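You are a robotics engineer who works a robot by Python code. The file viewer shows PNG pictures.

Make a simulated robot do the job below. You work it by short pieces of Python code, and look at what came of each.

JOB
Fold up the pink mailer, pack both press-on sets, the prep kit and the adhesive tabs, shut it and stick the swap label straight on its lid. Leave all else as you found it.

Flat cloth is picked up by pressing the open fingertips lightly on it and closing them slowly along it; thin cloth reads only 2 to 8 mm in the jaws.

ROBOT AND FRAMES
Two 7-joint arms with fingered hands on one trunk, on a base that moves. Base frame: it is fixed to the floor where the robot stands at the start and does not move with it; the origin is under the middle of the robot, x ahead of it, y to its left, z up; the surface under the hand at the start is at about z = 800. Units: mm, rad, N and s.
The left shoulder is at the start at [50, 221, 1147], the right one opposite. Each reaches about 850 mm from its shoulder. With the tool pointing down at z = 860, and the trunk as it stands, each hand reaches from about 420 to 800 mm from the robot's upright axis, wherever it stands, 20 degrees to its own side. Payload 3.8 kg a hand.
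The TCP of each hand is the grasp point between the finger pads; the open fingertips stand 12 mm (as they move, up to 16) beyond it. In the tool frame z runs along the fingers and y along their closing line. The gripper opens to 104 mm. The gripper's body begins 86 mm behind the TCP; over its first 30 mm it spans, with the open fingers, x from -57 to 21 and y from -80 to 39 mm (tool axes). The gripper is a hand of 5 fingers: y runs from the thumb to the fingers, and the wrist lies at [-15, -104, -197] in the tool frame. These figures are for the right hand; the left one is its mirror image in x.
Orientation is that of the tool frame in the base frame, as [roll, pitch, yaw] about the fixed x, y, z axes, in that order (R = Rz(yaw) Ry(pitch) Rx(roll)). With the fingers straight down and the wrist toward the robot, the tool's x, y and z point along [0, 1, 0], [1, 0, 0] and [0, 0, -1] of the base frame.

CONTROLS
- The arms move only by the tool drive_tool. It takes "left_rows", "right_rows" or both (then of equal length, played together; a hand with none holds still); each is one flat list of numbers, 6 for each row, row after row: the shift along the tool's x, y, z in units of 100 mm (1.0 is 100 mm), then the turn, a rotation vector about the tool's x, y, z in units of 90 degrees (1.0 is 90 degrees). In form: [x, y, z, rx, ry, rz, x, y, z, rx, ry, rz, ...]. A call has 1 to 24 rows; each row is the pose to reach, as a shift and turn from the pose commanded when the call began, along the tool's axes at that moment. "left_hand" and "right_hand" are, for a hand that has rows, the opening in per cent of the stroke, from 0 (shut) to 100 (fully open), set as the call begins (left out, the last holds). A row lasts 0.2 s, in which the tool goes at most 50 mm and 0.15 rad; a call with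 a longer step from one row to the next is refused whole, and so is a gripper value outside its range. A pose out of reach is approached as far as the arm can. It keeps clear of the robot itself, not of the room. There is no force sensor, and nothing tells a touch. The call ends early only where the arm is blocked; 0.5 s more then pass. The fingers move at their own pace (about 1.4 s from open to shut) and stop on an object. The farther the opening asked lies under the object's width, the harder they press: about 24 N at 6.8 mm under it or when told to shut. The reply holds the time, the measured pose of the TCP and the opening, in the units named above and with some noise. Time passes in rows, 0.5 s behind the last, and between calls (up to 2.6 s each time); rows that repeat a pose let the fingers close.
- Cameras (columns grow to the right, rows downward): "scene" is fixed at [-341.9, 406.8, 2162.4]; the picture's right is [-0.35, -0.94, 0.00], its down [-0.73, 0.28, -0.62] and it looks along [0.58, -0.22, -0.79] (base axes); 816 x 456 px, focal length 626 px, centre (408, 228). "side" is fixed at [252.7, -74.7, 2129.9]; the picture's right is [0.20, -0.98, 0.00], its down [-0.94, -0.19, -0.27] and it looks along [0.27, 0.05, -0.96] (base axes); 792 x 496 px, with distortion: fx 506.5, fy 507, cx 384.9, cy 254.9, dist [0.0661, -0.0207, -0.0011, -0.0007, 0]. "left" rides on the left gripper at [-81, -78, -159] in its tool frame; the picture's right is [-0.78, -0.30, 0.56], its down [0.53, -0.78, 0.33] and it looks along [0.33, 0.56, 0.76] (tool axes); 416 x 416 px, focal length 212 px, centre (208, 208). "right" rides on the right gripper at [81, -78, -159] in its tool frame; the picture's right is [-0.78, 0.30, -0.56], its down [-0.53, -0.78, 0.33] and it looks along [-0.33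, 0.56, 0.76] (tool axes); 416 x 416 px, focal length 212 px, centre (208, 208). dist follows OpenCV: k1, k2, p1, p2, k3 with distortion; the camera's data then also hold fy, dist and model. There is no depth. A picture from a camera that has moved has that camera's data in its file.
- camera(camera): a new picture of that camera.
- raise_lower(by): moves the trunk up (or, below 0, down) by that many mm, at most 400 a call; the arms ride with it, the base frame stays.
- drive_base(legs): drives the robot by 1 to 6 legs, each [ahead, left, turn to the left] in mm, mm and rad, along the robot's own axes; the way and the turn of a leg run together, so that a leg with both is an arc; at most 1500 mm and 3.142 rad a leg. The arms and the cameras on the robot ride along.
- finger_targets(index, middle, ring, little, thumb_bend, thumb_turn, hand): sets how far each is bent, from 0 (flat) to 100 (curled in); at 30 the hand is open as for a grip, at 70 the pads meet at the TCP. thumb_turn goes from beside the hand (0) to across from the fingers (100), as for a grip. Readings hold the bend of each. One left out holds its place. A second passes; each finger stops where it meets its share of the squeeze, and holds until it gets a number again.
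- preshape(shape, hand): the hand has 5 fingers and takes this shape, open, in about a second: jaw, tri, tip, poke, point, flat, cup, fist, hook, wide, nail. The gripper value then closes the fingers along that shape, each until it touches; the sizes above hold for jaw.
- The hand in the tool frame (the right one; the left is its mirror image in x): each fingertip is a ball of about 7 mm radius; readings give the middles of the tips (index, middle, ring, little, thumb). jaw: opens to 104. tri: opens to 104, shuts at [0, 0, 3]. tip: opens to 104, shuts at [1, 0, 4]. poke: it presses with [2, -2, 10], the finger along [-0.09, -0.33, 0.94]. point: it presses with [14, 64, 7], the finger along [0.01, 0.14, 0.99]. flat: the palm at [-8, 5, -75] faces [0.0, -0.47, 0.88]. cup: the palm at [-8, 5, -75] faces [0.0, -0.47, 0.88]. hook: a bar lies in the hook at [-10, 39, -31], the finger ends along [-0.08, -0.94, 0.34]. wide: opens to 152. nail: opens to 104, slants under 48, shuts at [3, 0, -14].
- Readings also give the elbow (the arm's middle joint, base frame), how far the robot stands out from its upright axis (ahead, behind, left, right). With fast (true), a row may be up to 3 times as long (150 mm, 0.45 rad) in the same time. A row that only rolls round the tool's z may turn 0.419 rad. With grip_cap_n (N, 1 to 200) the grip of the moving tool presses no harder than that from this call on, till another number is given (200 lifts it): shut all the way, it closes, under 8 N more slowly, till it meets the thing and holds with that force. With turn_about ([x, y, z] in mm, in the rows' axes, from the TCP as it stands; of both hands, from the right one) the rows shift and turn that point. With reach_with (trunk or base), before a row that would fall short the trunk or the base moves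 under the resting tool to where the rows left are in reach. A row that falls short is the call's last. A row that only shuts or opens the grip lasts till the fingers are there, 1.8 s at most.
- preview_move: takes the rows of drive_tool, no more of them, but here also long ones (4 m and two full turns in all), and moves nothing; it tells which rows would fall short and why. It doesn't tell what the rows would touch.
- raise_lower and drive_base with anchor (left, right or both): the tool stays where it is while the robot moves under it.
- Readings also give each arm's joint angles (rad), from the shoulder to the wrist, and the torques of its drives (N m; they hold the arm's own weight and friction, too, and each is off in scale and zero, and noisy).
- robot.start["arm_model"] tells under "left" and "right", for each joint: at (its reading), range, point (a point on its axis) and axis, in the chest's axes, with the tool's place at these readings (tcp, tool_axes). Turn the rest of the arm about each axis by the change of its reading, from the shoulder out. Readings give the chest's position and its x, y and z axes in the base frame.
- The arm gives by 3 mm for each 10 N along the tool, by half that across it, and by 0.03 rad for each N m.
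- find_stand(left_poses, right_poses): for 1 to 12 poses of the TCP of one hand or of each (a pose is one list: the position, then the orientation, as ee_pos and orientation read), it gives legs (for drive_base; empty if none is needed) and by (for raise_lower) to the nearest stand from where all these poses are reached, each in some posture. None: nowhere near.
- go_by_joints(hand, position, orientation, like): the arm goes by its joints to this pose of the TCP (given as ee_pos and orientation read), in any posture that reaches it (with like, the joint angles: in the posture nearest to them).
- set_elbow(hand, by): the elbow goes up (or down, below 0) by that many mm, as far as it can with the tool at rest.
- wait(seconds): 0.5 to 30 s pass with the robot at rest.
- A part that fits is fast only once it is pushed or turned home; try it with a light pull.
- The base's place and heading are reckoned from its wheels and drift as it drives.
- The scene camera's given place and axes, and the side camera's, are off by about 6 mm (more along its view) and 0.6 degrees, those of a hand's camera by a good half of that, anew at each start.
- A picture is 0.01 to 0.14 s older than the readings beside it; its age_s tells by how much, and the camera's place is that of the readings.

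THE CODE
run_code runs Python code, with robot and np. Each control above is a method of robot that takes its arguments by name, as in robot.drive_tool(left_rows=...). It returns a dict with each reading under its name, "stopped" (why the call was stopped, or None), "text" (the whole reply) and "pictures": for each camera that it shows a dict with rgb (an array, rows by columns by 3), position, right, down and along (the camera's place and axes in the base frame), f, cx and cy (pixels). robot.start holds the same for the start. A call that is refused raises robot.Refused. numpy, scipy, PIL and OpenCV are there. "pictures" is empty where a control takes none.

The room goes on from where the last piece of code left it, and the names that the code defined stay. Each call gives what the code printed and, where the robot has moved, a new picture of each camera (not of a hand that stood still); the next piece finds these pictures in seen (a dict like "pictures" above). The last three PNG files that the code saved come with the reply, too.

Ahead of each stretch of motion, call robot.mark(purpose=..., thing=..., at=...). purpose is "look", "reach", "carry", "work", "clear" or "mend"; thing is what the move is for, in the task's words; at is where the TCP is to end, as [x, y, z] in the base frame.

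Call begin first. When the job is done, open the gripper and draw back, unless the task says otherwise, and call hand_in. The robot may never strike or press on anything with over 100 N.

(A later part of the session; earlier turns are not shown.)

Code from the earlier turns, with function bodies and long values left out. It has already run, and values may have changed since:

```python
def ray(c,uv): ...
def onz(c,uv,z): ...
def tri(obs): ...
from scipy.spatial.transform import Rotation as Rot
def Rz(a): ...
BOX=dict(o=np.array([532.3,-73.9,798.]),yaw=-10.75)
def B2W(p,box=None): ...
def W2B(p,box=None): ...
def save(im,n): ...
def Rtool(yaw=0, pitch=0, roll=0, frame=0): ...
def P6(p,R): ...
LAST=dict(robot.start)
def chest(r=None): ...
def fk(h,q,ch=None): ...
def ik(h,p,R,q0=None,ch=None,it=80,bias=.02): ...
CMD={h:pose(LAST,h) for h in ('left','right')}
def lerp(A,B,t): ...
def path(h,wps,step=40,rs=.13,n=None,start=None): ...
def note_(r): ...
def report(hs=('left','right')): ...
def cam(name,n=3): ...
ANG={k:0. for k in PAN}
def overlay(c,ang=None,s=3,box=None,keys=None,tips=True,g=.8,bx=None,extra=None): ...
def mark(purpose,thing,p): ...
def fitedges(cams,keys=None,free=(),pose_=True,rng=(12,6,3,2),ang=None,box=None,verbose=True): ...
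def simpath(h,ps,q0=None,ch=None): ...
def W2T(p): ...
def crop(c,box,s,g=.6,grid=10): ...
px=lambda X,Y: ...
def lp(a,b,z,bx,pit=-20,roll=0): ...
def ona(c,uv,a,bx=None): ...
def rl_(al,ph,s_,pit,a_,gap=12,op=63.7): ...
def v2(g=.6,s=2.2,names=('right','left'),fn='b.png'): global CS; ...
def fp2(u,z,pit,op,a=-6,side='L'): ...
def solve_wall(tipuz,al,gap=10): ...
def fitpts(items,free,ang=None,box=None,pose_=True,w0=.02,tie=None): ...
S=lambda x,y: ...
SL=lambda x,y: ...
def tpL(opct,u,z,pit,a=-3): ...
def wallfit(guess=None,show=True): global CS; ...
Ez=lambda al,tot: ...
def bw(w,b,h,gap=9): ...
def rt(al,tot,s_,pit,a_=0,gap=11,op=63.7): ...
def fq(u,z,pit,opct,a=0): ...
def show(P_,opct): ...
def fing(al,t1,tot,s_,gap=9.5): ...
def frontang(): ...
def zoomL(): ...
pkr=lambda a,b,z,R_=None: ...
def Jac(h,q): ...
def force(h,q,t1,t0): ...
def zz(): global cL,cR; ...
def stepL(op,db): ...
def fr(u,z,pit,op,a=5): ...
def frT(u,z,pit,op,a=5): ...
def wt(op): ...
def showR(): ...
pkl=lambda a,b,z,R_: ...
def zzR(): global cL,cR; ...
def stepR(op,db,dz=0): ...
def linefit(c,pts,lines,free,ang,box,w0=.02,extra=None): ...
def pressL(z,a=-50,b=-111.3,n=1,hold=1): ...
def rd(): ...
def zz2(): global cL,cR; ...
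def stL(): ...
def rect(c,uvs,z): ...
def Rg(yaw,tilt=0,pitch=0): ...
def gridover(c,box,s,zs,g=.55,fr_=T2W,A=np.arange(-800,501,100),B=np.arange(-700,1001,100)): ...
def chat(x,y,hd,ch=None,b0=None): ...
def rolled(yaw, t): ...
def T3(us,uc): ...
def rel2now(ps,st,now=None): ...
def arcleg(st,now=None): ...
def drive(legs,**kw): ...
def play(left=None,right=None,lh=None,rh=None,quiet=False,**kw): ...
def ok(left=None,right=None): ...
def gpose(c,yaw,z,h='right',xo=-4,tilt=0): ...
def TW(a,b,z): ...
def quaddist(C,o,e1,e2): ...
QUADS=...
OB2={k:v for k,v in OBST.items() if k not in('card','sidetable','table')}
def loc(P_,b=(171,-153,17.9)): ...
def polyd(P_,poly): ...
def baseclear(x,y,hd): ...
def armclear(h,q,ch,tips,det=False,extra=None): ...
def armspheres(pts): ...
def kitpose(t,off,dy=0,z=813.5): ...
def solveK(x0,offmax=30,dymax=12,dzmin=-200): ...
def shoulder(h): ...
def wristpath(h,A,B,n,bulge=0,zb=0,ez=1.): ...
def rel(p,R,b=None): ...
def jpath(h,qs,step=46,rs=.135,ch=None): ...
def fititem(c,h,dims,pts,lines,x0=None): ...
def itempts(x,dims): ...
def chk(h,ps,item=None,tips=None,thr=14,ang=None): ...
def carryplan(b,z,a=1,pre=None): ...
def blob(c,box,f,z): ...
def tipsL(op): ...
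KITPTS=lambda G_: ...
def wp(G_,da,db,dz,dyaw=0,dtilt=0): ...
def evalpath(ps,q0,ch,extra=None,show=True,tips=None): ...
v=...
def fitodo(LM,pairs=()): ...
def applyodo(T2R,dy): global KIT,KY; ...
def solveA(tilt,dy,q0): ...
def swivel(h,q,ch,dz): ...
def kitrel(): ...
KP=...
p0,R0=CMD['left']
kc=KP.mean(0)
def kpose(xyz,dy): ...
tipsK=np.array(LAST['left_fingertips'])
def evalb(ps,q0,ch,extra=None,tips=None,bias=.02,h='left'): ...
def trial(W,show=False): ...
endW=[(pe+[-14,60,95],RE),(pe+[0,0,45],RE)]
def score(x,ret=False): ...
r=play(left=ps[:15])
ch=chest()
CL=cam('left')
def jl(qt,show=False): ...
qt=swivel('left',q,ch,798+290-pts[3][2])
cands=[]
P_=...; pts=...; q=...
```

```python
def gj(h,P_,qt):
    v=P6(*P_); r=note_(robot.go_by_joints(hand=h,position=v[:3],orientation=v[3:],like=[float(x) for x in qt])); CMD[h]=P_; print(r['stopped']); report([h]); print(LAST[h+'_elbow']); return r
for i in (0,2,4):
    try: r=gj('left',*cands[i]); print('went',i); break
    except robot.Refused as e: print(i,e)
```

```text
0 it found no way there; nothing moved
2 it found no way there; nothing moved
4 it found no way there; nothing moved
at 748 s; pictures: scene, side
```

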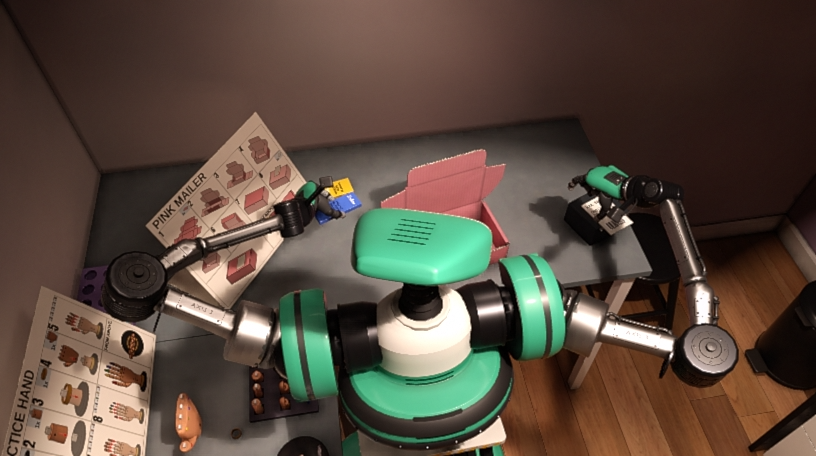

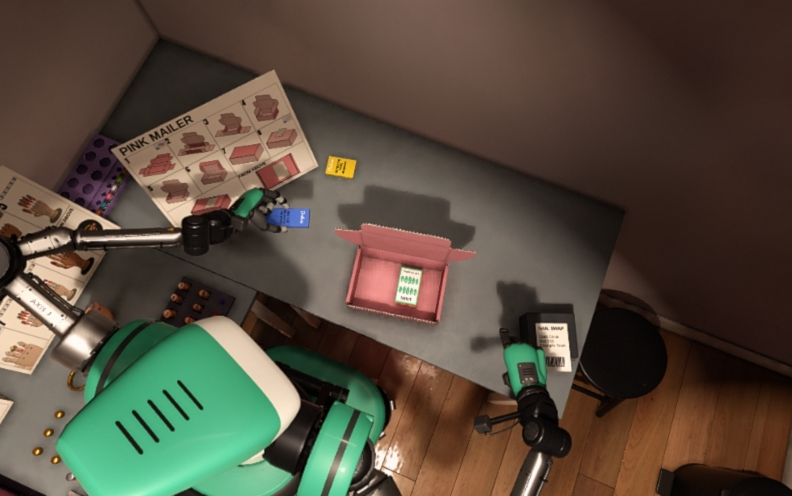

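```python
for tgt,dy in (((650,330,1050),-70),((660,360,1060),-70),((670,400,1080),-70),((650,330,1050),-85),((630,300,1050),-90),((690,420,1100),-75)):
    P_=kpose(tgt,dy); ps=path('left',[P_]); q=simpath('left',ps,ch=ch)[-1][0]
    q=swivel('left',q,ch,1270-fk('left',q,ch)[2][3][2]); qs=[q]
    for k in range(22): q=swivel('left',q,ch,-10); qs.append(q)
    qs=np.array(qs); print(tgt,dy,'start',qs[0].round(2),'min|q2-90|',np.abs(qs[:,1]-np.pi/2).min().round(2),'end',qs[-1].round(2),'clear',round(min(armclear('left',q,ch,tipsK,False,KP) for q in qs)))
```

```text
(650, 330, 1050) -70 start [ 0.19  2.   -0.04  2.28  1.45 -0.47  1.49] min|q2-90| 0.02 end [-2.74  1.95  3.17  2.28  1.17 -1.18  1.24] clear 107
(660, 360, 1060) -70 start [ 0.31  2.01 -0.16  2.22  1.67 -0.46  1.24] min|q2-90| 0.03 end [ 3.46  1.95 -2.98  2.22  1.26 -1.19  1.13] clear 107
(670, 400, 1080) -70 start [ 0.45  2.02 -0.28  2.13  1.96 -0.5   0.92] min|q2-90| 0.08 end [ 3.43  1.96 -2.85  2.13  1.36 -1.25  1.  ] clear 99
(650, 330, 1050) -85 start [ 0.1   2.01 -0.    2.13  2.16 -0.42  0.61] min|q2-90| 0.04 end [-2.68  1.97  3.13  2.13  1.45 -1.14  0.85] clear 107
(630, 300, 1050) -90 start [ 0.03  2.01  0.09  2.18  2.17 -0.42  0.59] min|q2-90| 0.08 end [-2.59  1.98  3.03  2.18  1.47 -1.14  0.85] clear 107
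(690, 420, 1100) -75 start [ 0.34  2.01 -0.17  1.95  2.27 -0.58  0.55] min|q2-90| 0.02 end [ 3.65  2.   -2.97  1.95  1.45 -1.33  0.81] clear 83
at 748 s; pictures: none, as the robot has not moved
```

```python
P_=kpose((660,335,1055),-70); q,e,er,pts=ik('left',*P_,q0=[.4,1.2,0,2.25,1.1,-1.2,1.3],ch=ch,bias=0); q=swivel('left',q,ch,798+270-pts[3][2]); print(q.round(2),jl(q))
try: r=gj('left',P_,q)
except robot.Refused as e:
    print(e); mark('mend','prep kit',P_); ps=path('left',[P_]); ok(ps,None); r=play(left=ps)
```

```text
[ 0.46  1.25 -0.03  2.24  1.22 -1.13  1.24] (123, 60, 4)
None
left box [121.2 383.  257.8] err(box ax) [ 0.5 -0.1  0.8] rot [ 0.  -0.2  0. ] open 38.7 q [ 0.45  1.26 -0.02  2.24  1.23 -1.13  1.24] tq [8.19, 8.73, 5.02, 1.65, -0.41, 0.74, 0.28]
   tips box [[144.0, 383.2, 255.3], [112.6, 422.9, 295.5], [108.1, 440.2, 291.4], [104.5, 452.7, 287.6], [90.0, 375.6, 255.7]] bend [57.0, 98.0, 100.0, 100.0, 53.0, 100.0]
[327.2, 673.1, 1065.6]
at 751 s; pictures: scene, left, side
```

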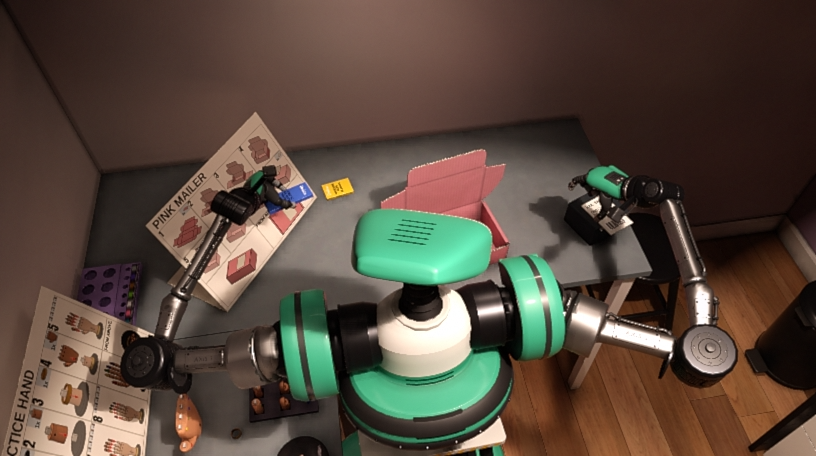

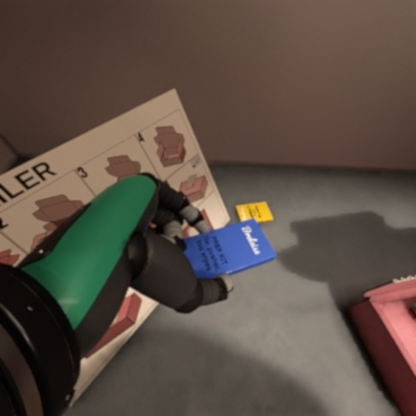

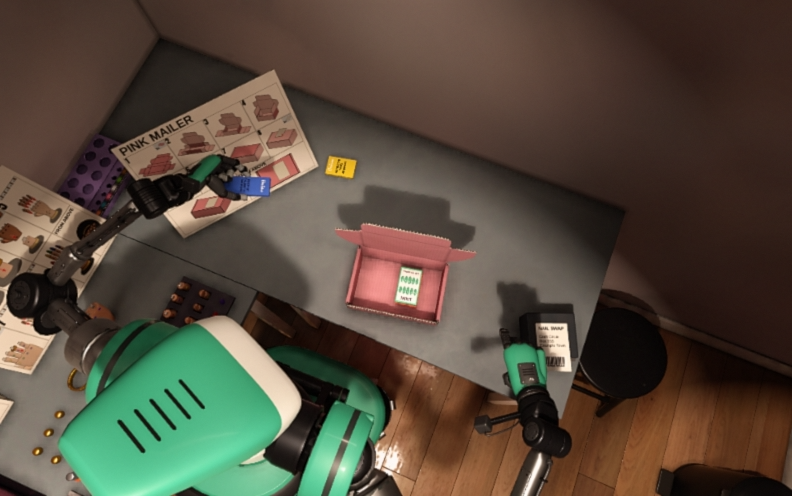

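```python
CS={c:cam(c) for c in ('right','left')}
nb,na=fitedges([CL,CS['right'],CS['left']],free=['lid','back','flL','flR','tuck'],ang=ANG,rng=(10,6,4,2),keys=None,pose_=True); print(nb,{k:round(float(v),1) for k,v in na.items()})
save(np.hstack([overlay(c,na,s=2.2,bx=nb,tips=False) for c in (CL,CS['right'])]),'a.png')
Wk=[kpose((610,235,1020),-70),kpose((535,130,980),-70)]+endW
ps=path('left',Wk,step=46); q,m=evalpath(ps,LAST['left_joint angles'],ch,KP,tips=tipsK); chk('left',ps,KP,thr=25,ang=na); ok(ps,None)
```

```text
fit [536.4 -48.3 798. ] -0.5 {'lid': np.float64(9.8), 'back': np.float64(83.1), 'flL': np.float64(1.2), 'flR': np.float64(-4.0), 'tuck': np.float64(3.8)} n [71, 193, 32] med 0.4
{'o': array([536.38543265, -48.25029297, 798.        ]), 'yaw': np.float64(-0.49598587095310187)} {'base': 0.0, 'front': 84.5, 'back': 83.1, 'lid': 9.8, 'tuck': 3.8, 'feL': 88.0, 'beL': 88.0, 'outL': 90.5, 'spL': 89.0, 'inL': 90.0, 'flL': 1.2, 'feR': 87.0, 'beR': 84.5, 'outR': 90.0, 'spR': 90.0, 'inR': 90.0, 'flR': -4.0}
[ 38. 385. 244.] 0 [ 0.56  1.2  -0.19  2.33  1.09 -1.16  1.37] el [-326.  688.  261.] {}
[ 26. 345. 231.] 0 [ 0.64  1.1  -0.34  2.4   0.94 -1.25  1.48] el [-305.  674.  240.] {}
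[ 13. 306. 218.] 0 [ 0.7   0.99 -0.48  2.45  0.79 -1.34  1.57] el [-283.  654.  218.] {}
[ -5. 268. 205.] 2 [ 0.74  0.88 -0.61  2.49  0.64 -1.43  1.65] el [-264.  631.  198.] {}
[-22. 230. 192.] 10 [ 0.77  0.76 -0.76  2.49  0.49 -1.52  1.72] el [-245.  603.  179.] {}
[-34. 191. 179.] 0 [ 0.8   0.62 -0.9   2.49  0.34 -1.59  1.77] el [-228.  570.  163.] {}
[-30. 150. 164.] 0 [ 0.83  0.49 -1.01  2.39  0.24 -1.6   1.79] el [-212.  534.  152.] {'display': (50, 46)}
[-25. 108. 150.] 0 [ 0.86  0.37 -1.1   2.27  0.17 -1.59  1.81] el [-200.  499.  146.] {'display': (44, 46)}
[-21.  67. 136.] 0 [ 0.88  0.25 -1.16  2.14  0.11 -1.56  1.83] el [-193.  465.  143.] {'display': (41, 46)}
[ -9.  34. 111.] 0 [ 0.88  0.17 -1.21  1.99  0.06 -1.49  1.85] el [-191.  440.  140.] {'display': (38, 46)}
[ 5.  3. 83.] 0 [ 0.88  0.09 -1.25  1.83  0.02 -1.4   1.87] el [-191.  415.  138.] {'display': (36, 46)}
3 [ 40. 237. 205.] {} {'flL': 14}
every row is in reach
at 751 s; pictures: scene, side, a.png
```

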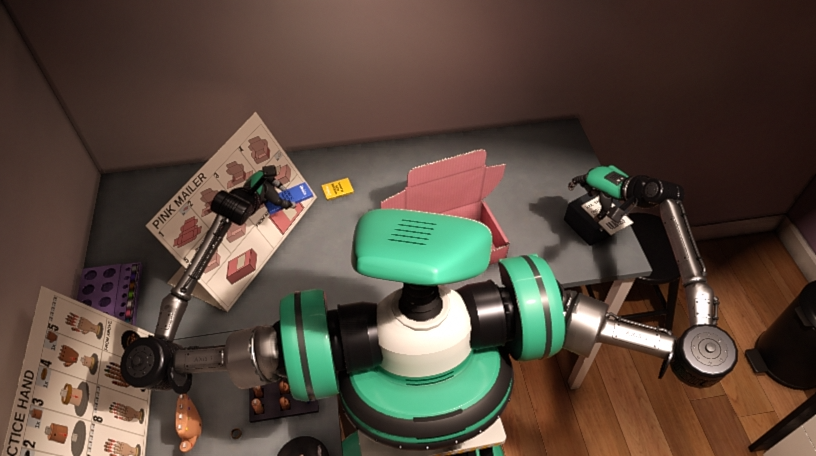

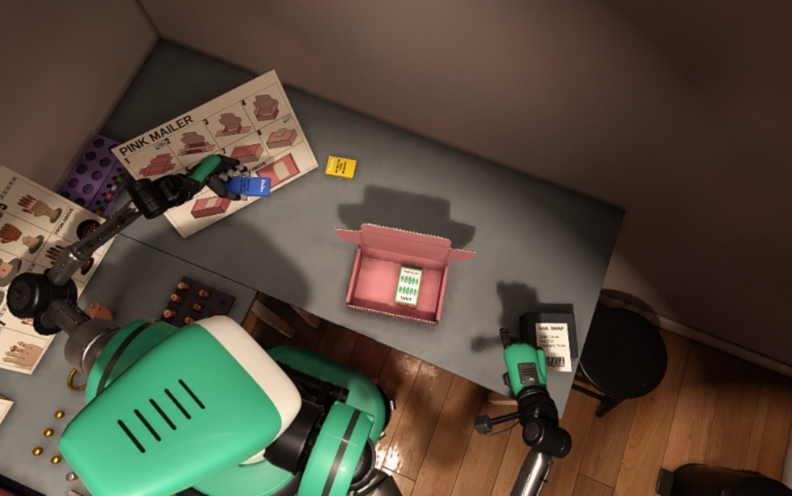

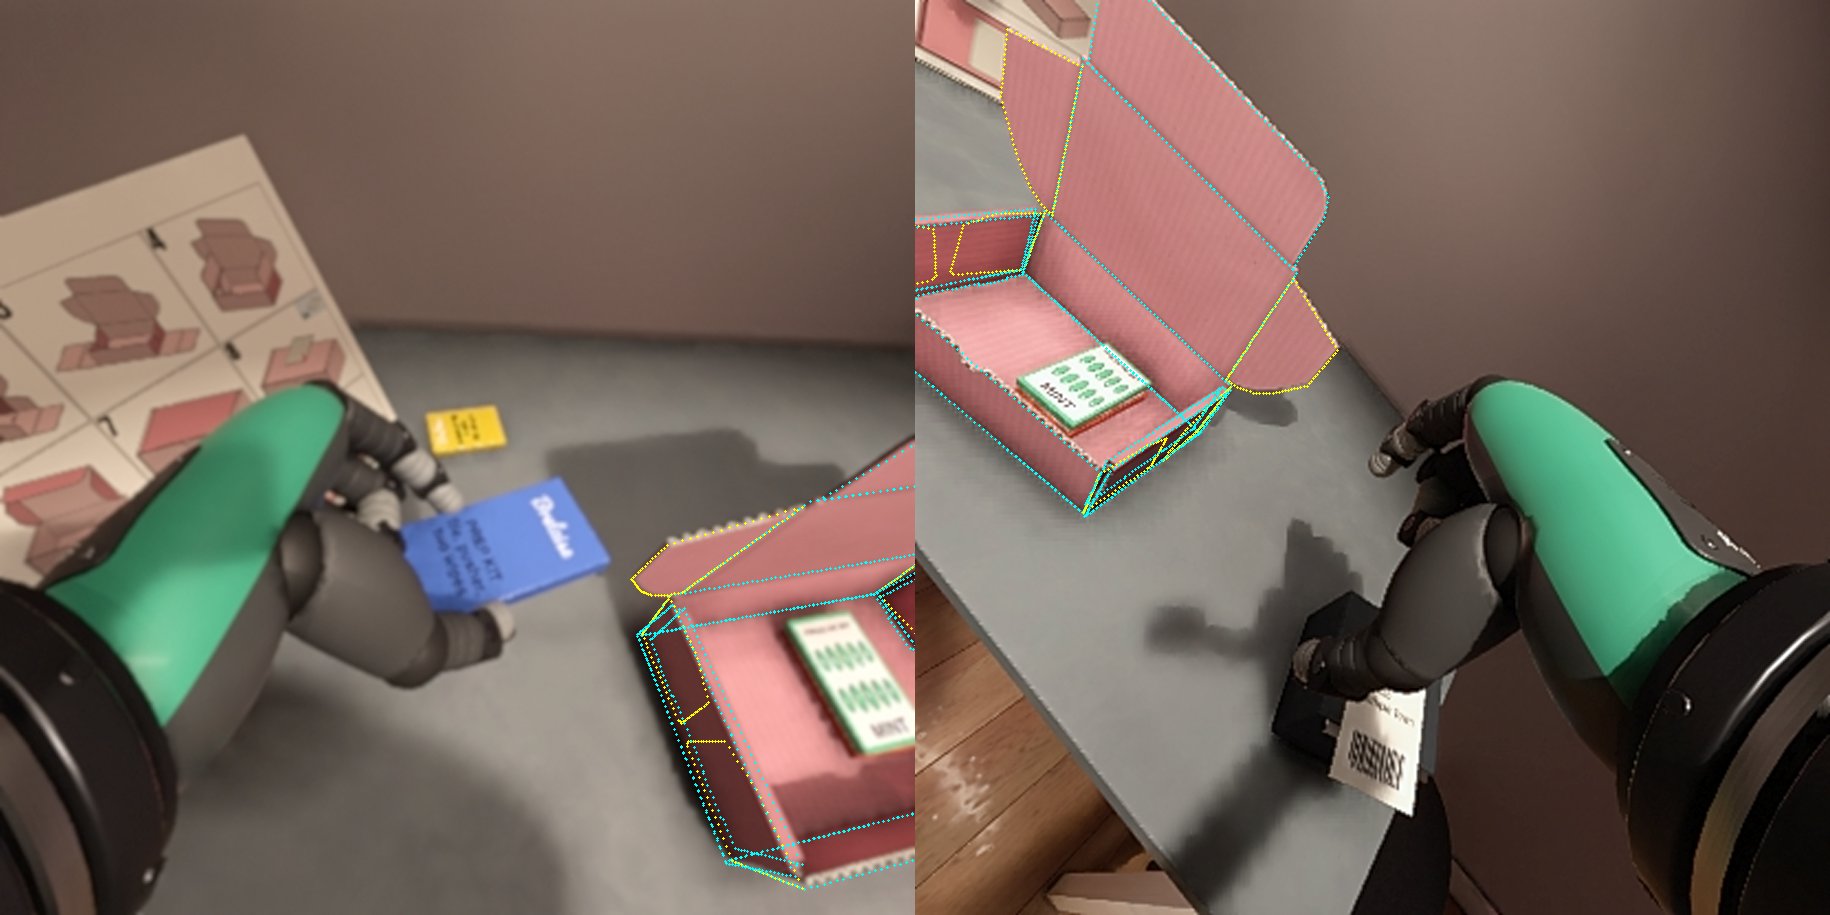

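```python
BOX.update(nb); ANG.update(na)
dyE=-76; RE=Rz(dyE)@R0; c=B2W([-2,-28,0]); pe=np.r_[c[:2]-(RE@kc)[:2],836.0]
Wk=[kpose((590,235,1030),-82),kpose((528,120,985),-84),(pe+[-14,55,100],Rz(-79)@R0),(pe+[0,0,32],RE)]
ps=path('left',Wk,step=46); q,m=evalpath(ps,LAST['left_joint angles'],ch,KP,tips=tipsK); chk('left',ps+[(pe,RE)],KP,thr=25); ok(ps,None); print(OB2['display'])
```

```text
[ 31. 385. 248.] 0 [ 0.51  1.21 -0.13  2.32  1.19 -1.14  1.27] el [-331.  689.  262.] {}
[ 13. 345. 239.] 0 [ 0.58  1.15 -0.24  2.38  1.13 -1.16  1.29] el [-317.  681.  248.] {}
[ -4. 304. 228.] 0 [ 0.65  1.06 -0.36  2.43  1.05 -1.21  1.33] el [-298.  666.  230.] {}
[-17. 263. 214.] 0 [ 0.71  0.94 -0.51  2.47  0.89 -1.28  1.42] el [-276.  645.  208.] {}
[-30. 222. 199.] 0 [ 0.75  0.81 -0.66  2.48  0.73 -1.35  1.49] el [-255.  617.  187.] {}
[-39. 181. 184.] 0 [ 0.78  0.68 -0.8   2.46  0.57 -1.41  1.54] el [-235.  584.  169.] {}
[-32. 139. 169.] 0 [ 0.82  0.52 -0.93  2.36  0.41 -1.45  1.6 ] el [-216.  543.  155.] {'display': (53, 46)}
[-25.  97. 154.] 0 [ 0.84  0.38 -1.03  2.25  0.29 -1.47  1.65] el [-203.  504.  146.] {'display': (44, 46)}
[-18.  55. 139.] 0 [ 0.86  0.25 -1.11  2.11  0.19 -1.47  1.69] el [-194.  464.  141.] {'display': (39, 46)}
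[ -6.  28. 105.] 0 [ 0.85  0.18 -1.17  1.97  0.1  -1.39  1.74] el [-197.  443.  134.] {'display': (32, 46)}
[ 6.  2. 70.] 0 [ 0.83  0.1  -1.22  1.82  0.03 -1.31  1.79] el [-201.  421.  129.] {'display': (27, 46)}
11 [  2. -25.  38.] {} {'base': 23}
every row is in reach
(array([354.8573125 , 466.81806889, 819.        ]), np.float64(-11.563429934628342), array([100.,  78.,  23.]))
at 751 s; pictures: scene, side
```

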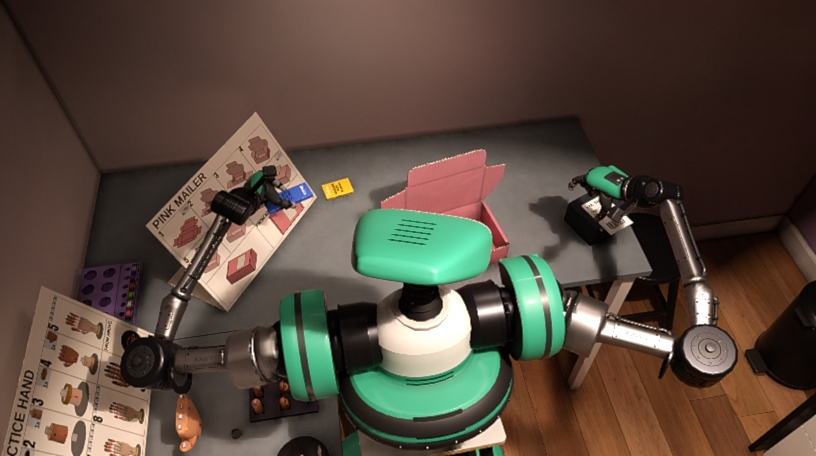

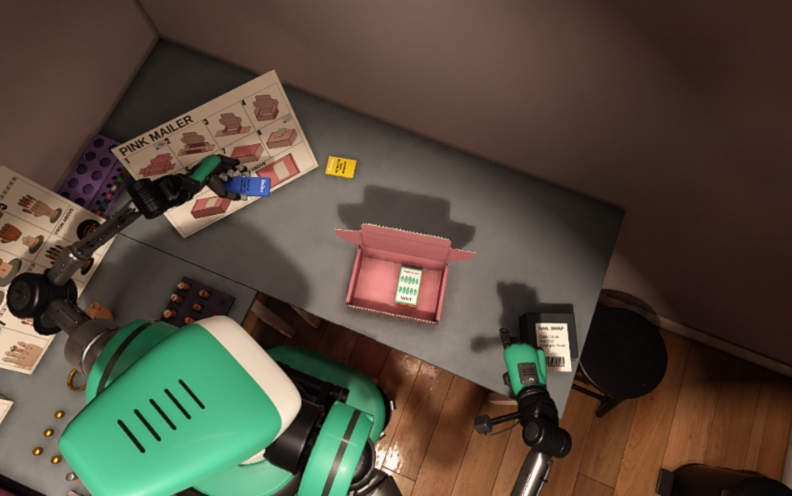

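```python
mark('carry','prep kit',pe)
r=play(left=ps[:7]); print(r['stopped'],W2T(np.array(LAST['left_elbow']))); ch=chest()
q,m=evalpath(ps[7:]+[(pe,RE)],LAST['left_joint angles'],ch,KP,tips=tipsK)
```

```text
["left joints allow a turn about the tool's z of: [1.047, -1.396]"]
left box [-10.3 117.7 168.2] err(box ax) [ 0.4  0.6 -0.7] rot [ 0.1 -0.1  0.1] open 39.5 q [ 0.81  0.51 -0.92  2.37  0.41 -1.46  1.58] tq [9.67, 1.14, 3.69, 5.04, -0.58, 0.76, 0.23]
   tips box [[12.0, 113.1, 165.6], [-10.5, 159.7, 207.9], [-11.1, 177.4, 203.5], [-10.8, 188.3, 200.5], [-42.7, 117.2, 166.0]] bend [57.0, 99.0, 100.0, 100.0, 53.0, 99.0]
None [-213.87338365  539.98397732  152.8       ]
[-25.  97. 154.] 0 [ 0.84  0.37 -1.02  2.25  0.28 -1.48  1.63] el [-203.  501.  140.] {'display': (38, 46)}
[-18.  55. 139.] 0 [ 0.85  0.24 -1.1   2.12  0.18 -1.48  1.68] el [-195.  462.  136.] {'display': (34, 46)}
[ -6.  28. 105.] 0 [ 0.84  0.17 -1.16  1.98  0.1  -1.4   1.72] el [-198.  442.  130.] {'display': (28, 46)}
[ 6.  2. 70.] 0 [ 0.82  0.1  -1.21  1.82  0.02 -1.32  1.77] el [-202.  419.  125.] {'display': (23, 46)}
[ 6.  2. 38.] 0 [ 0.79  0.11 -1.24  1.77 -0.02 -1.25  1.8 ] el [-211.  423.  118.] {'display': (16, 46)}
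at 753 s; pictures: scene, left, side
```

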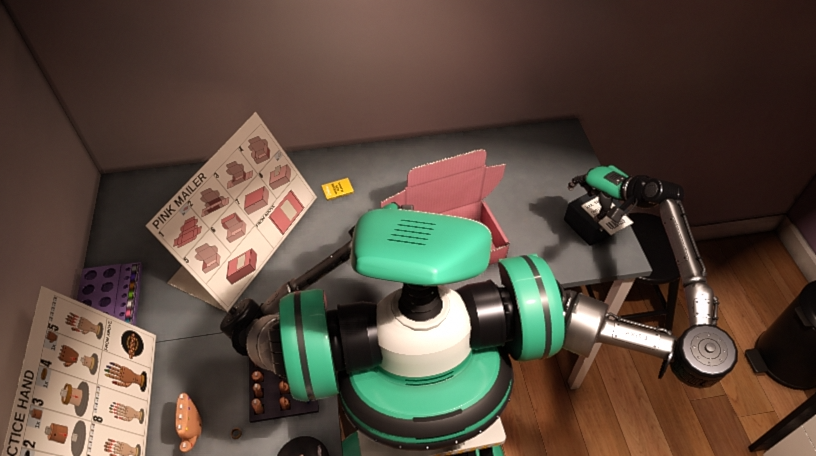

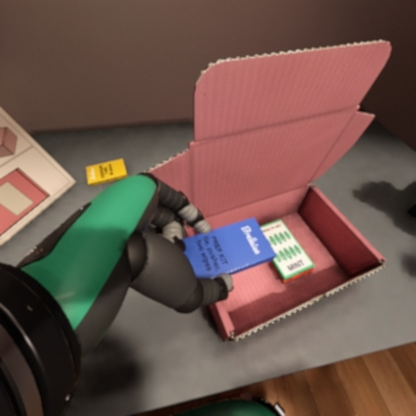

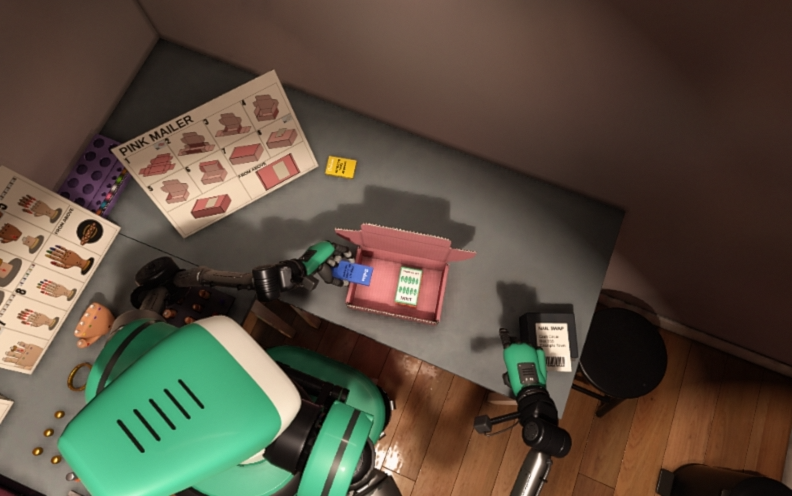

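```python
r=note_(robot.set_elbow(hand='left',by=80)); report(['left']); print(W2T(np.array(LAST['left_elbow']))); ch=chest()
q,m=evalpath(ps[7:]+[(pe,RE)],LAST['left_joint angles'],ch,KP,tips=tipsK)
C2=cam('left'); CR=cam('right')
save(np.hstack([crop(C2,(250,205,330,295),10,g=.9),crop(CR,(35,140,125,230),10,g=.9)]),'a.png')
```

```text
left box [ -9.5 117.3 168. ] err(box ax) [ 1.2  0.2 -0.9] rot [ 0.1 -0.1  0.1] open 39.0 q [ 1.18  0.69 -1.24  2.37  0.53 -1.31  1.88] tq [10.05, 0.59, 5.12, 3.44, -0.83, 0.34, 0.21]
   tips box [[12.8, 112.7, 165.4], [-9.2, 158.4, 206.0], [-9.5, 175.8, 201.7], [-10.4, 189.1, 199.2], [-41.9, 116.8, 165.8]] bend [57.0, 98.0, 100.0, 100.0, 54.0, 99.0]
[-181.99660072  582.7808313   235.        ]
[-25.  97. 154.] 0 [ 1.18  0.51 -1.3   2.25  0.43 -1.37  1.93] el [-158.  537.  220.] {}
[-18.  55. 139.] 0 [ 1.18  0.35 -1.35  2.12  0.35 -1.39  1.98] el [-146.  493.  210.] {}
[ -6.  28. 105.] 0 [ 1.15  0.26 -1.41  1.98  0.26 -1.35  2.02] el [-147.  466.  197.] {}
[ 6.  2. 70.] 0 [ 1.11  0.17 -1.46  1.82  0.18 -1.29  2.06] el [-150.  439.  186.] {}
[ 6.  2. 38.] 0 [ 1.07  0.17 -1.5   1.77  0.13 -1.23  2.09] el [-157.  439.  176.] {}
at 754 s; pictures: scene, side, a.png
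```

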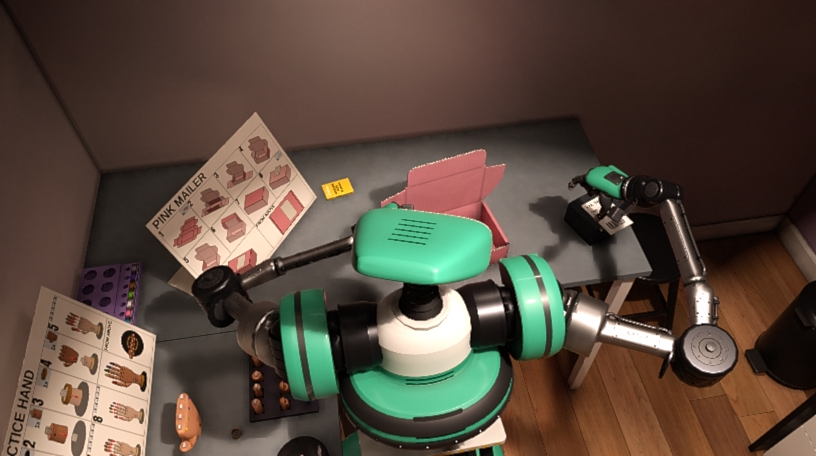

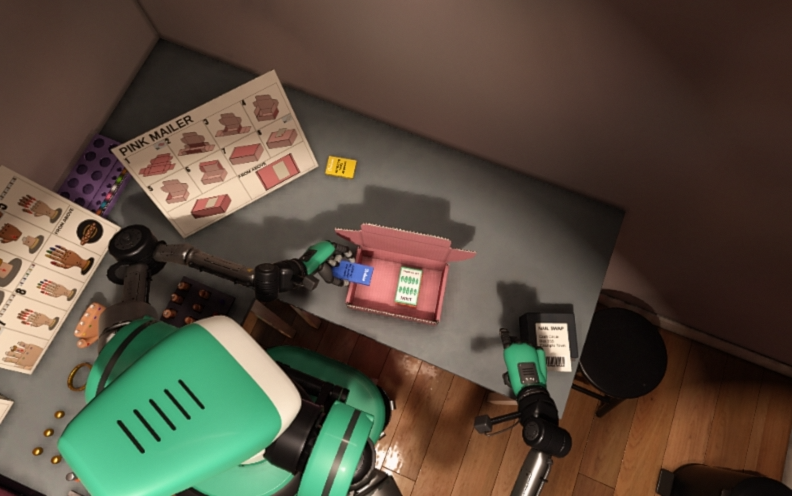

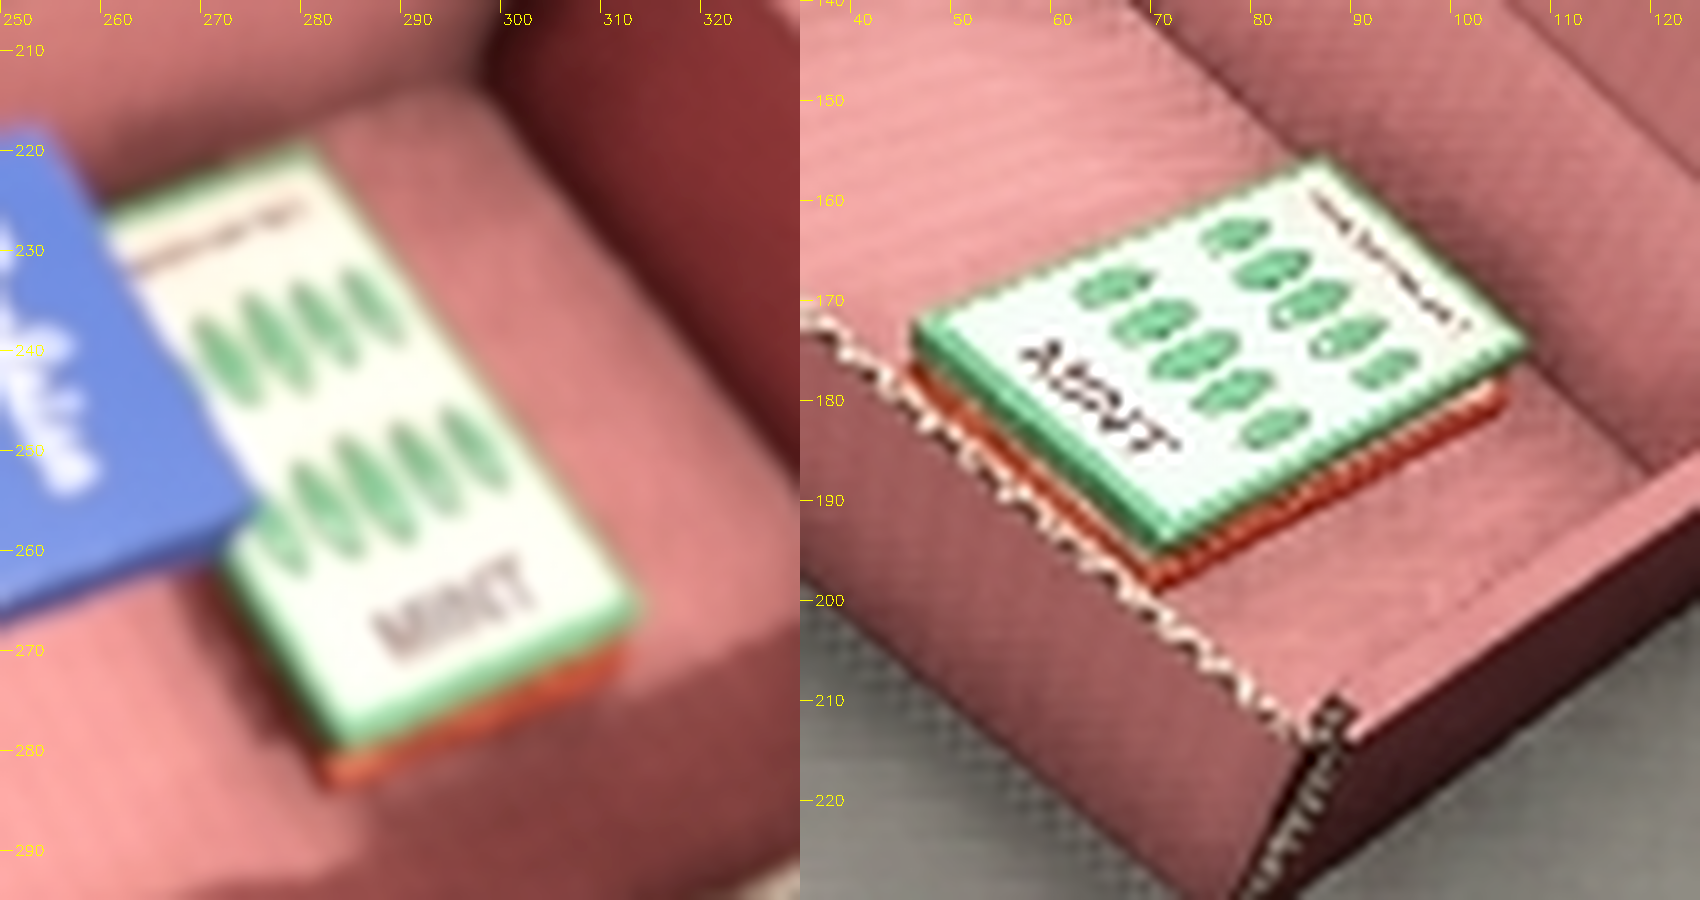

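```python
def tri2(obs):
    A=np.zeros((3,3)); b=np.zeros(3)
    for c,uv in obs:
        d=np.ravel(ray(c,uv)); d=d/np.linalg.norm(d); M=np.eye(3)-np.outer(d,d); A+=M; b+=M@c['position']
    return np.linalg.solve(A,b)
```

```text
at 754 s; pictures: none, as the robot has not moved
```

```python
for a_,b_ in (((281,219),(108,174)),((314,264.5),(71,194)),((284,278),(46.5,171.5))):
    X,e=tri([(C2,a_),(CR,b_)]); print(W2B(X).round(1),e)
print(W2B(pe),W2B(pe+RE@kc))
```

```text
[ 59.7 -56.2  27.4] [array([-0. ,  0.4]), array([ 0.3, -0.1])]
[-33.6 -56.6  25. ] [array([0.1, 1.5]), array([ 1.4, -0.4])]
[-33.5   0.6  26.1] [array([0.1, 1. ]), array([ 1. , -0.2])]
[  2.31022619 -25.00985626  38.        ] [ -2.         -28.          31.01539727]
at 754 s; pictures: none, as the robot has not moved
```

```python
c=B2W([3,-27,0]); pe=np.r_[c[:2]-(RE@kc)[:2],837.6]
ps=path('left',[(pe+[-16,55,95],Rz(-79)@R0),(pe+[-2,4,32],RE),(pe+[0,0,8],RE,16),(pe,RE,8)],step=44); chk('left',ps,KP,thr=20); ok(ps,None)
r=play(left=ps); print(force('left') if False else '')
C2=cam('left'); CR=cam('right')
save(np.hstack([crop(C2,(130,150,350,370),4,g=.9,grid=20),crop(CR,(0,110,130,240),880/130,g=.9)]),'a.png')
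```

```text
every row is in reach
["left joints allow a turn about the tool's z of: [6.283, -1.745]"]
left box [  6.4 -23.8  39.9] err(box ax) [-0.9  0.2  0.3] rot [ 0.2 -0.   0. ] open 38.5 q [ 1.06  0.17 -1.48  1.77  0.13 -1.23  2.06] tq [10.28, -1.79, 3.65, 4.78, -0.57, -0.2, 0.22]
   tips box [[29.1, -25.9, 37.3], [1.6, 17.7, 78.8], [0.1, 34.4, 73.9], [-3.0, 47.4, 71.6], [-25.8, -27.7, 37.7]] bend [57.0, 99.0, 100.0, 100.0, 54.0, 99.0]
at 756 s; pictures: scene, left, side, a.png
```

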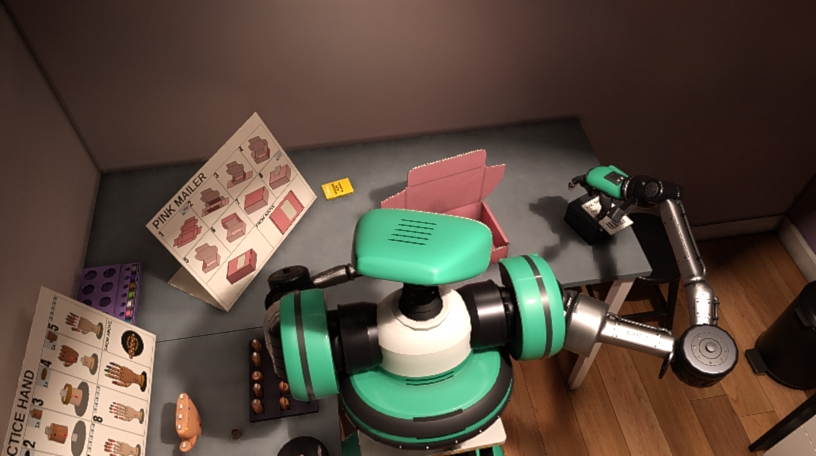

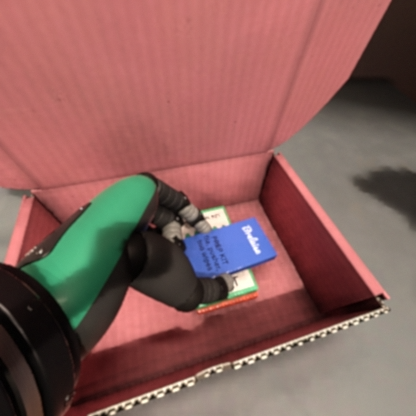

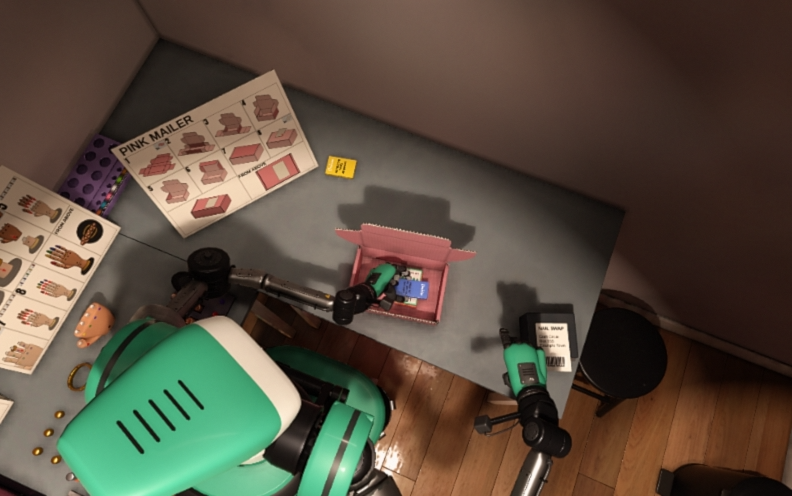

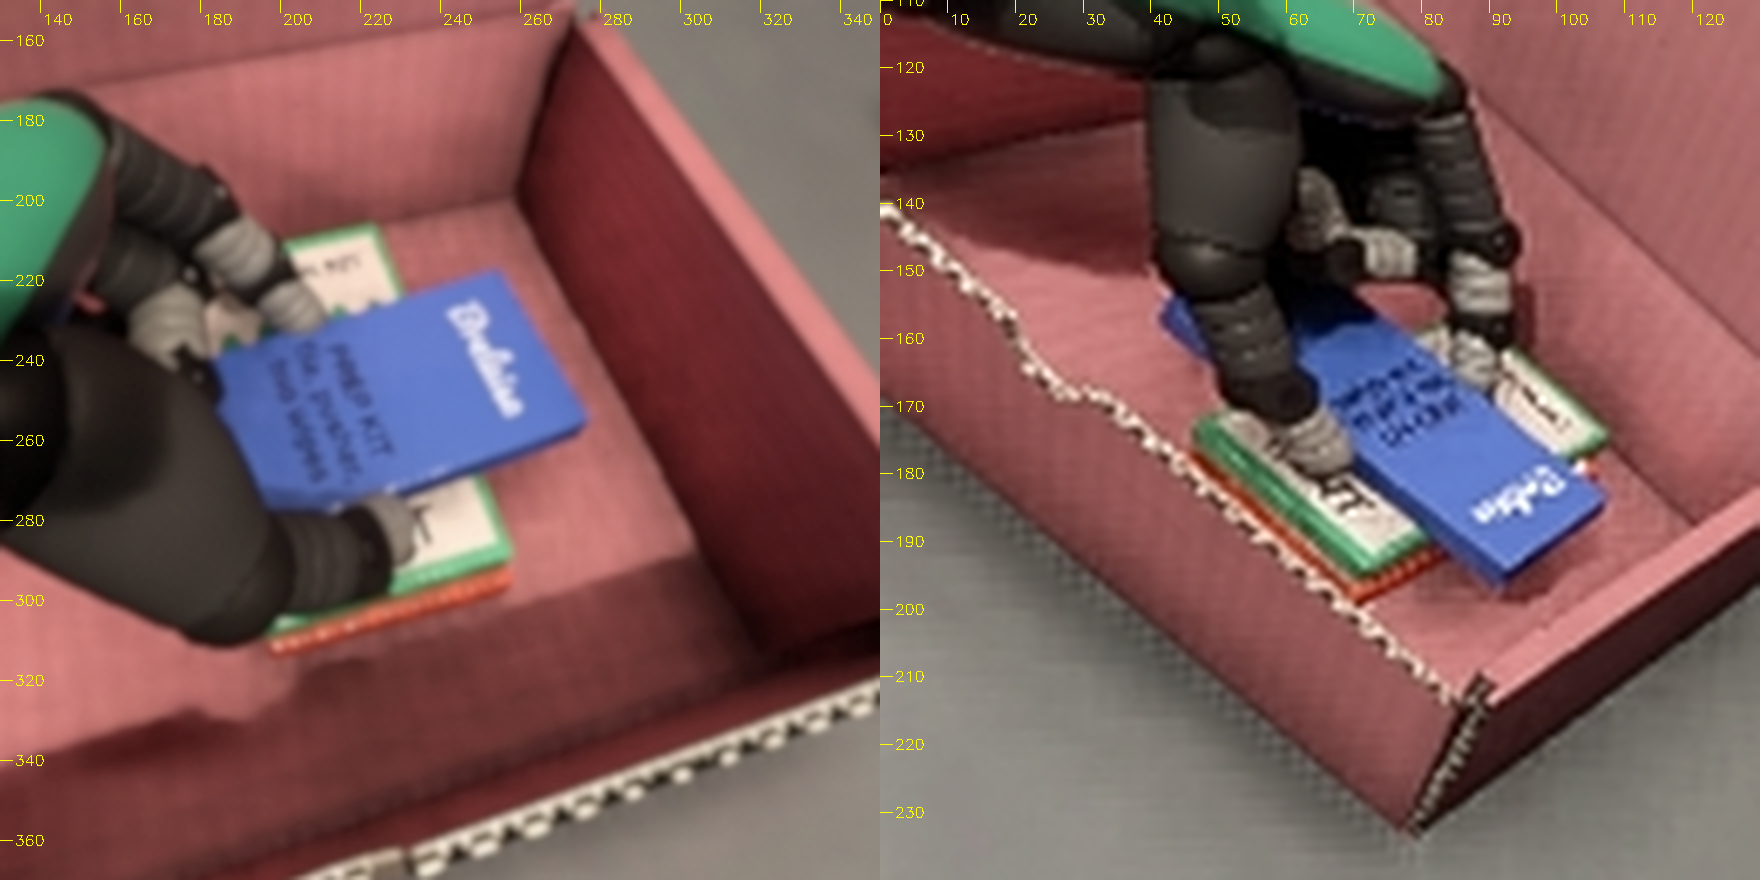

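```python
for z in (804,808):
    Pt=np.array([onz(CL,uv,z) for uv in ((193.5,187.5),(225.3,184.3),(230.3,201.5),(197.3,206))]); print(Pt.round(0).tolist(),Pt.mean(0).round(1),[round(np.linalg.norm(Pt[i]-Pt[i-1])) for i in range(4)],np.degrees(np.arctan2(*(Pt[1]-Pt[0]+Pt[2]-Pt[3])[1::-1])))
print(QUADS['card'])
save(crop(cam('side'),(300,130,380,200),12,g=.9),'a.png')
```

```text
[[888.0, 214.0, 804.0], [887.0, 131.0, 804.0], [830.0, 132.0, 804.0], [829.0, 213.0, 804.0]] [858.8 172.5 804. ] [60, 83, 57, 81] -89.87491380142252
[[885.0, 214.0, 808.0], [884.0, 132.0, 808.0], [827.0, 133.0, 808.0], [826.0, 213.0, 808.0]] [855.5 173.3 808. ] [59, 82, 57, 80] -89.8749138014226
(array([568.9296771 , 552.2864167 , 800.88995872]), array([ 281.57703817, -312.68021105,   -0.34955921]), array([111.60477576, 101.27772169, 263.71928353]))
at 756 s; pictures: a.png
```

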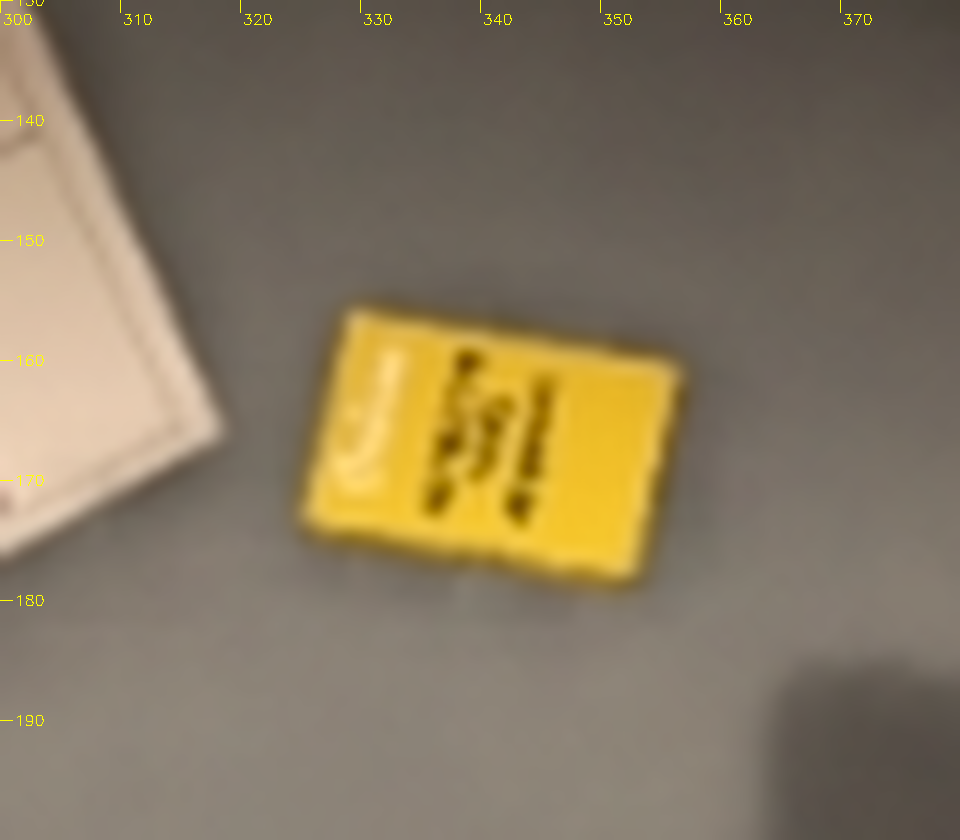

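```python
TB=np.array([857.,173,798]); RT=Rtool(1,1,0)
def Rmid(t): return lerp((np.zeros(3),RE),(np.zeros(3),RT),t)[1]
print(np.degrees(Rot.from_matrix(RT@RE.T).as_rotvec()))
Wt=[(pe+[-3,12,40],RE,30),(pe+[-18,70,115],RE),(np.array([545.,175,985]),Rmid(.15)),(np.array([680.,235,975]),Rmid(.6)),(np.array([790.,205,930]),Rmid(.95)),(TB+[-8,0,85],RT)]
ps=path('left',Wt,step=46); print(len(ps))
q,m=evalpath(ps+[(TB+[0,0,14],RT)],LAST['left_joint angles'],ch,None,tips=tipsL(74)); chk('left',ps,None,tips=tipsL(66),thr=25); ok(ps,None)
```

```text
[38.04338875  0.35213046  1.06526597]
16
[ 7. 11. 67.] 0 [ 1.09  0.2  -1.45  1.84  0.17 -1.28  2.04] el [-154.  448.  182.] {}
[-0. 28. 97.] 0 [ 1.12  0.25 -1.41  1.95  0.23 -1.35  2.02] el [-150.  462.  191.] {}
[-12.  52. 131.] 0 [ 1.15  0.32 -1.35  2.08  0.29 -1.43  2.  ] el [-148.  483.  201.] {}
[-21.  82. 157.] 0 [ 1.17  0.4  -1.3   2.2   0.37 -1.49  1.98] el [-150.  507.  211.] {}
[-24. 125. 165.] 0 [ 1.17  0.54 -1.25  2.31  0.44 -1.49  1.94] el [-163.  546.  220.] {}
[-28. 167. 172.] 0 [ 1.16  0.69 -1.19  2.41  0.52 -1.46  1.9 ] el [-182.  584.  232.] {}
[-31. 210. 180.] 0 [ 1.15  0.85 -1.12  2.48  0.62 -1.42  1.85] el [-208.  622.  248.] {}
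[-29. 250. 187.] 13 [ 1.15  1.01 -1.05  2.49  0.73 -1.35  1.78] el [-237.  653.  268.] {}
[  6. 275. 184.] 0 [ 1.2   1.01 -1.05  2.4   0.8  -1.35  1.64] el [-233.  653.  275.] {}
[ 42. 299. 181.] 0 [ 1.25  0.99 -1.06  2.27  0.85 -1.36  1.51] el [-225.  649.  280.] {}
[ 77. 324. 178.] 0 [ 1.29  0.95 -1.07  2.13  0.87 -1.38  1.37] el [-215.  642.  284.] {}
[116. 329. 166.] 0 [ 1.33  0.84 -1.12  1.95  0.83 -1.4   1.28] el [-191.  620.  282.] {}
[156. 326. 150.] 0 [ 1.37  0.71 -1.18  1.75  0.79 -1.4   1.19] el [-165.  590.  281.] {}
[197. 322. 134.] 0 [ 1.41  0.58 -1.23  1.53  0.74 -1.39  1.11] el [-143.  556.  282.] {}
[231. 312. 110.] 0 [ 1.42  0.45 -1.26  1.31  0.71 -1.31  1.05] el [-128.  522.  279.] {}
[265. 302.  85.] 0 [ 1.43  0.31 -1.28  1.04  0.7  -1.21  0.98] el [-115.  480.  278.] {}
[273. 303.  14.] 0 [ 1.35  0.23 -1.32  0.87  0.65 -1.05  0.99] el [-119.  459.  253.] {'card': (31, 45)}
left hand would fall short: row 8 (row 8: joint 4 at its end (1 is at the shoulder); short by 8.0 mm and 0.0 rad; another posture of the arm reaches the last pose; with reach_with the robot looks for a place from which the rows are in reach)
Traceback (most recent call last):
  File "code505", line 6, in <module>
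    q,m=evalpath(ps+[(TB+[0,0,14],RT)],LAST['left_joint angles'],ch,None,tips=tipsL(74)); chk('left',ps,None,tips=tipsL(66),thr=25); ok(ps,None)
                                                                                                                                     ~~^^^^^^^^^
  File "code445", line 10, in ok
    t=prev(left,right); assert 'every row is in reach' in t
                               ^^^^^^^^^^^^^^^^^^^^^^^^^^^^
AssertionError
at 756 s; pictures: scene, side
```

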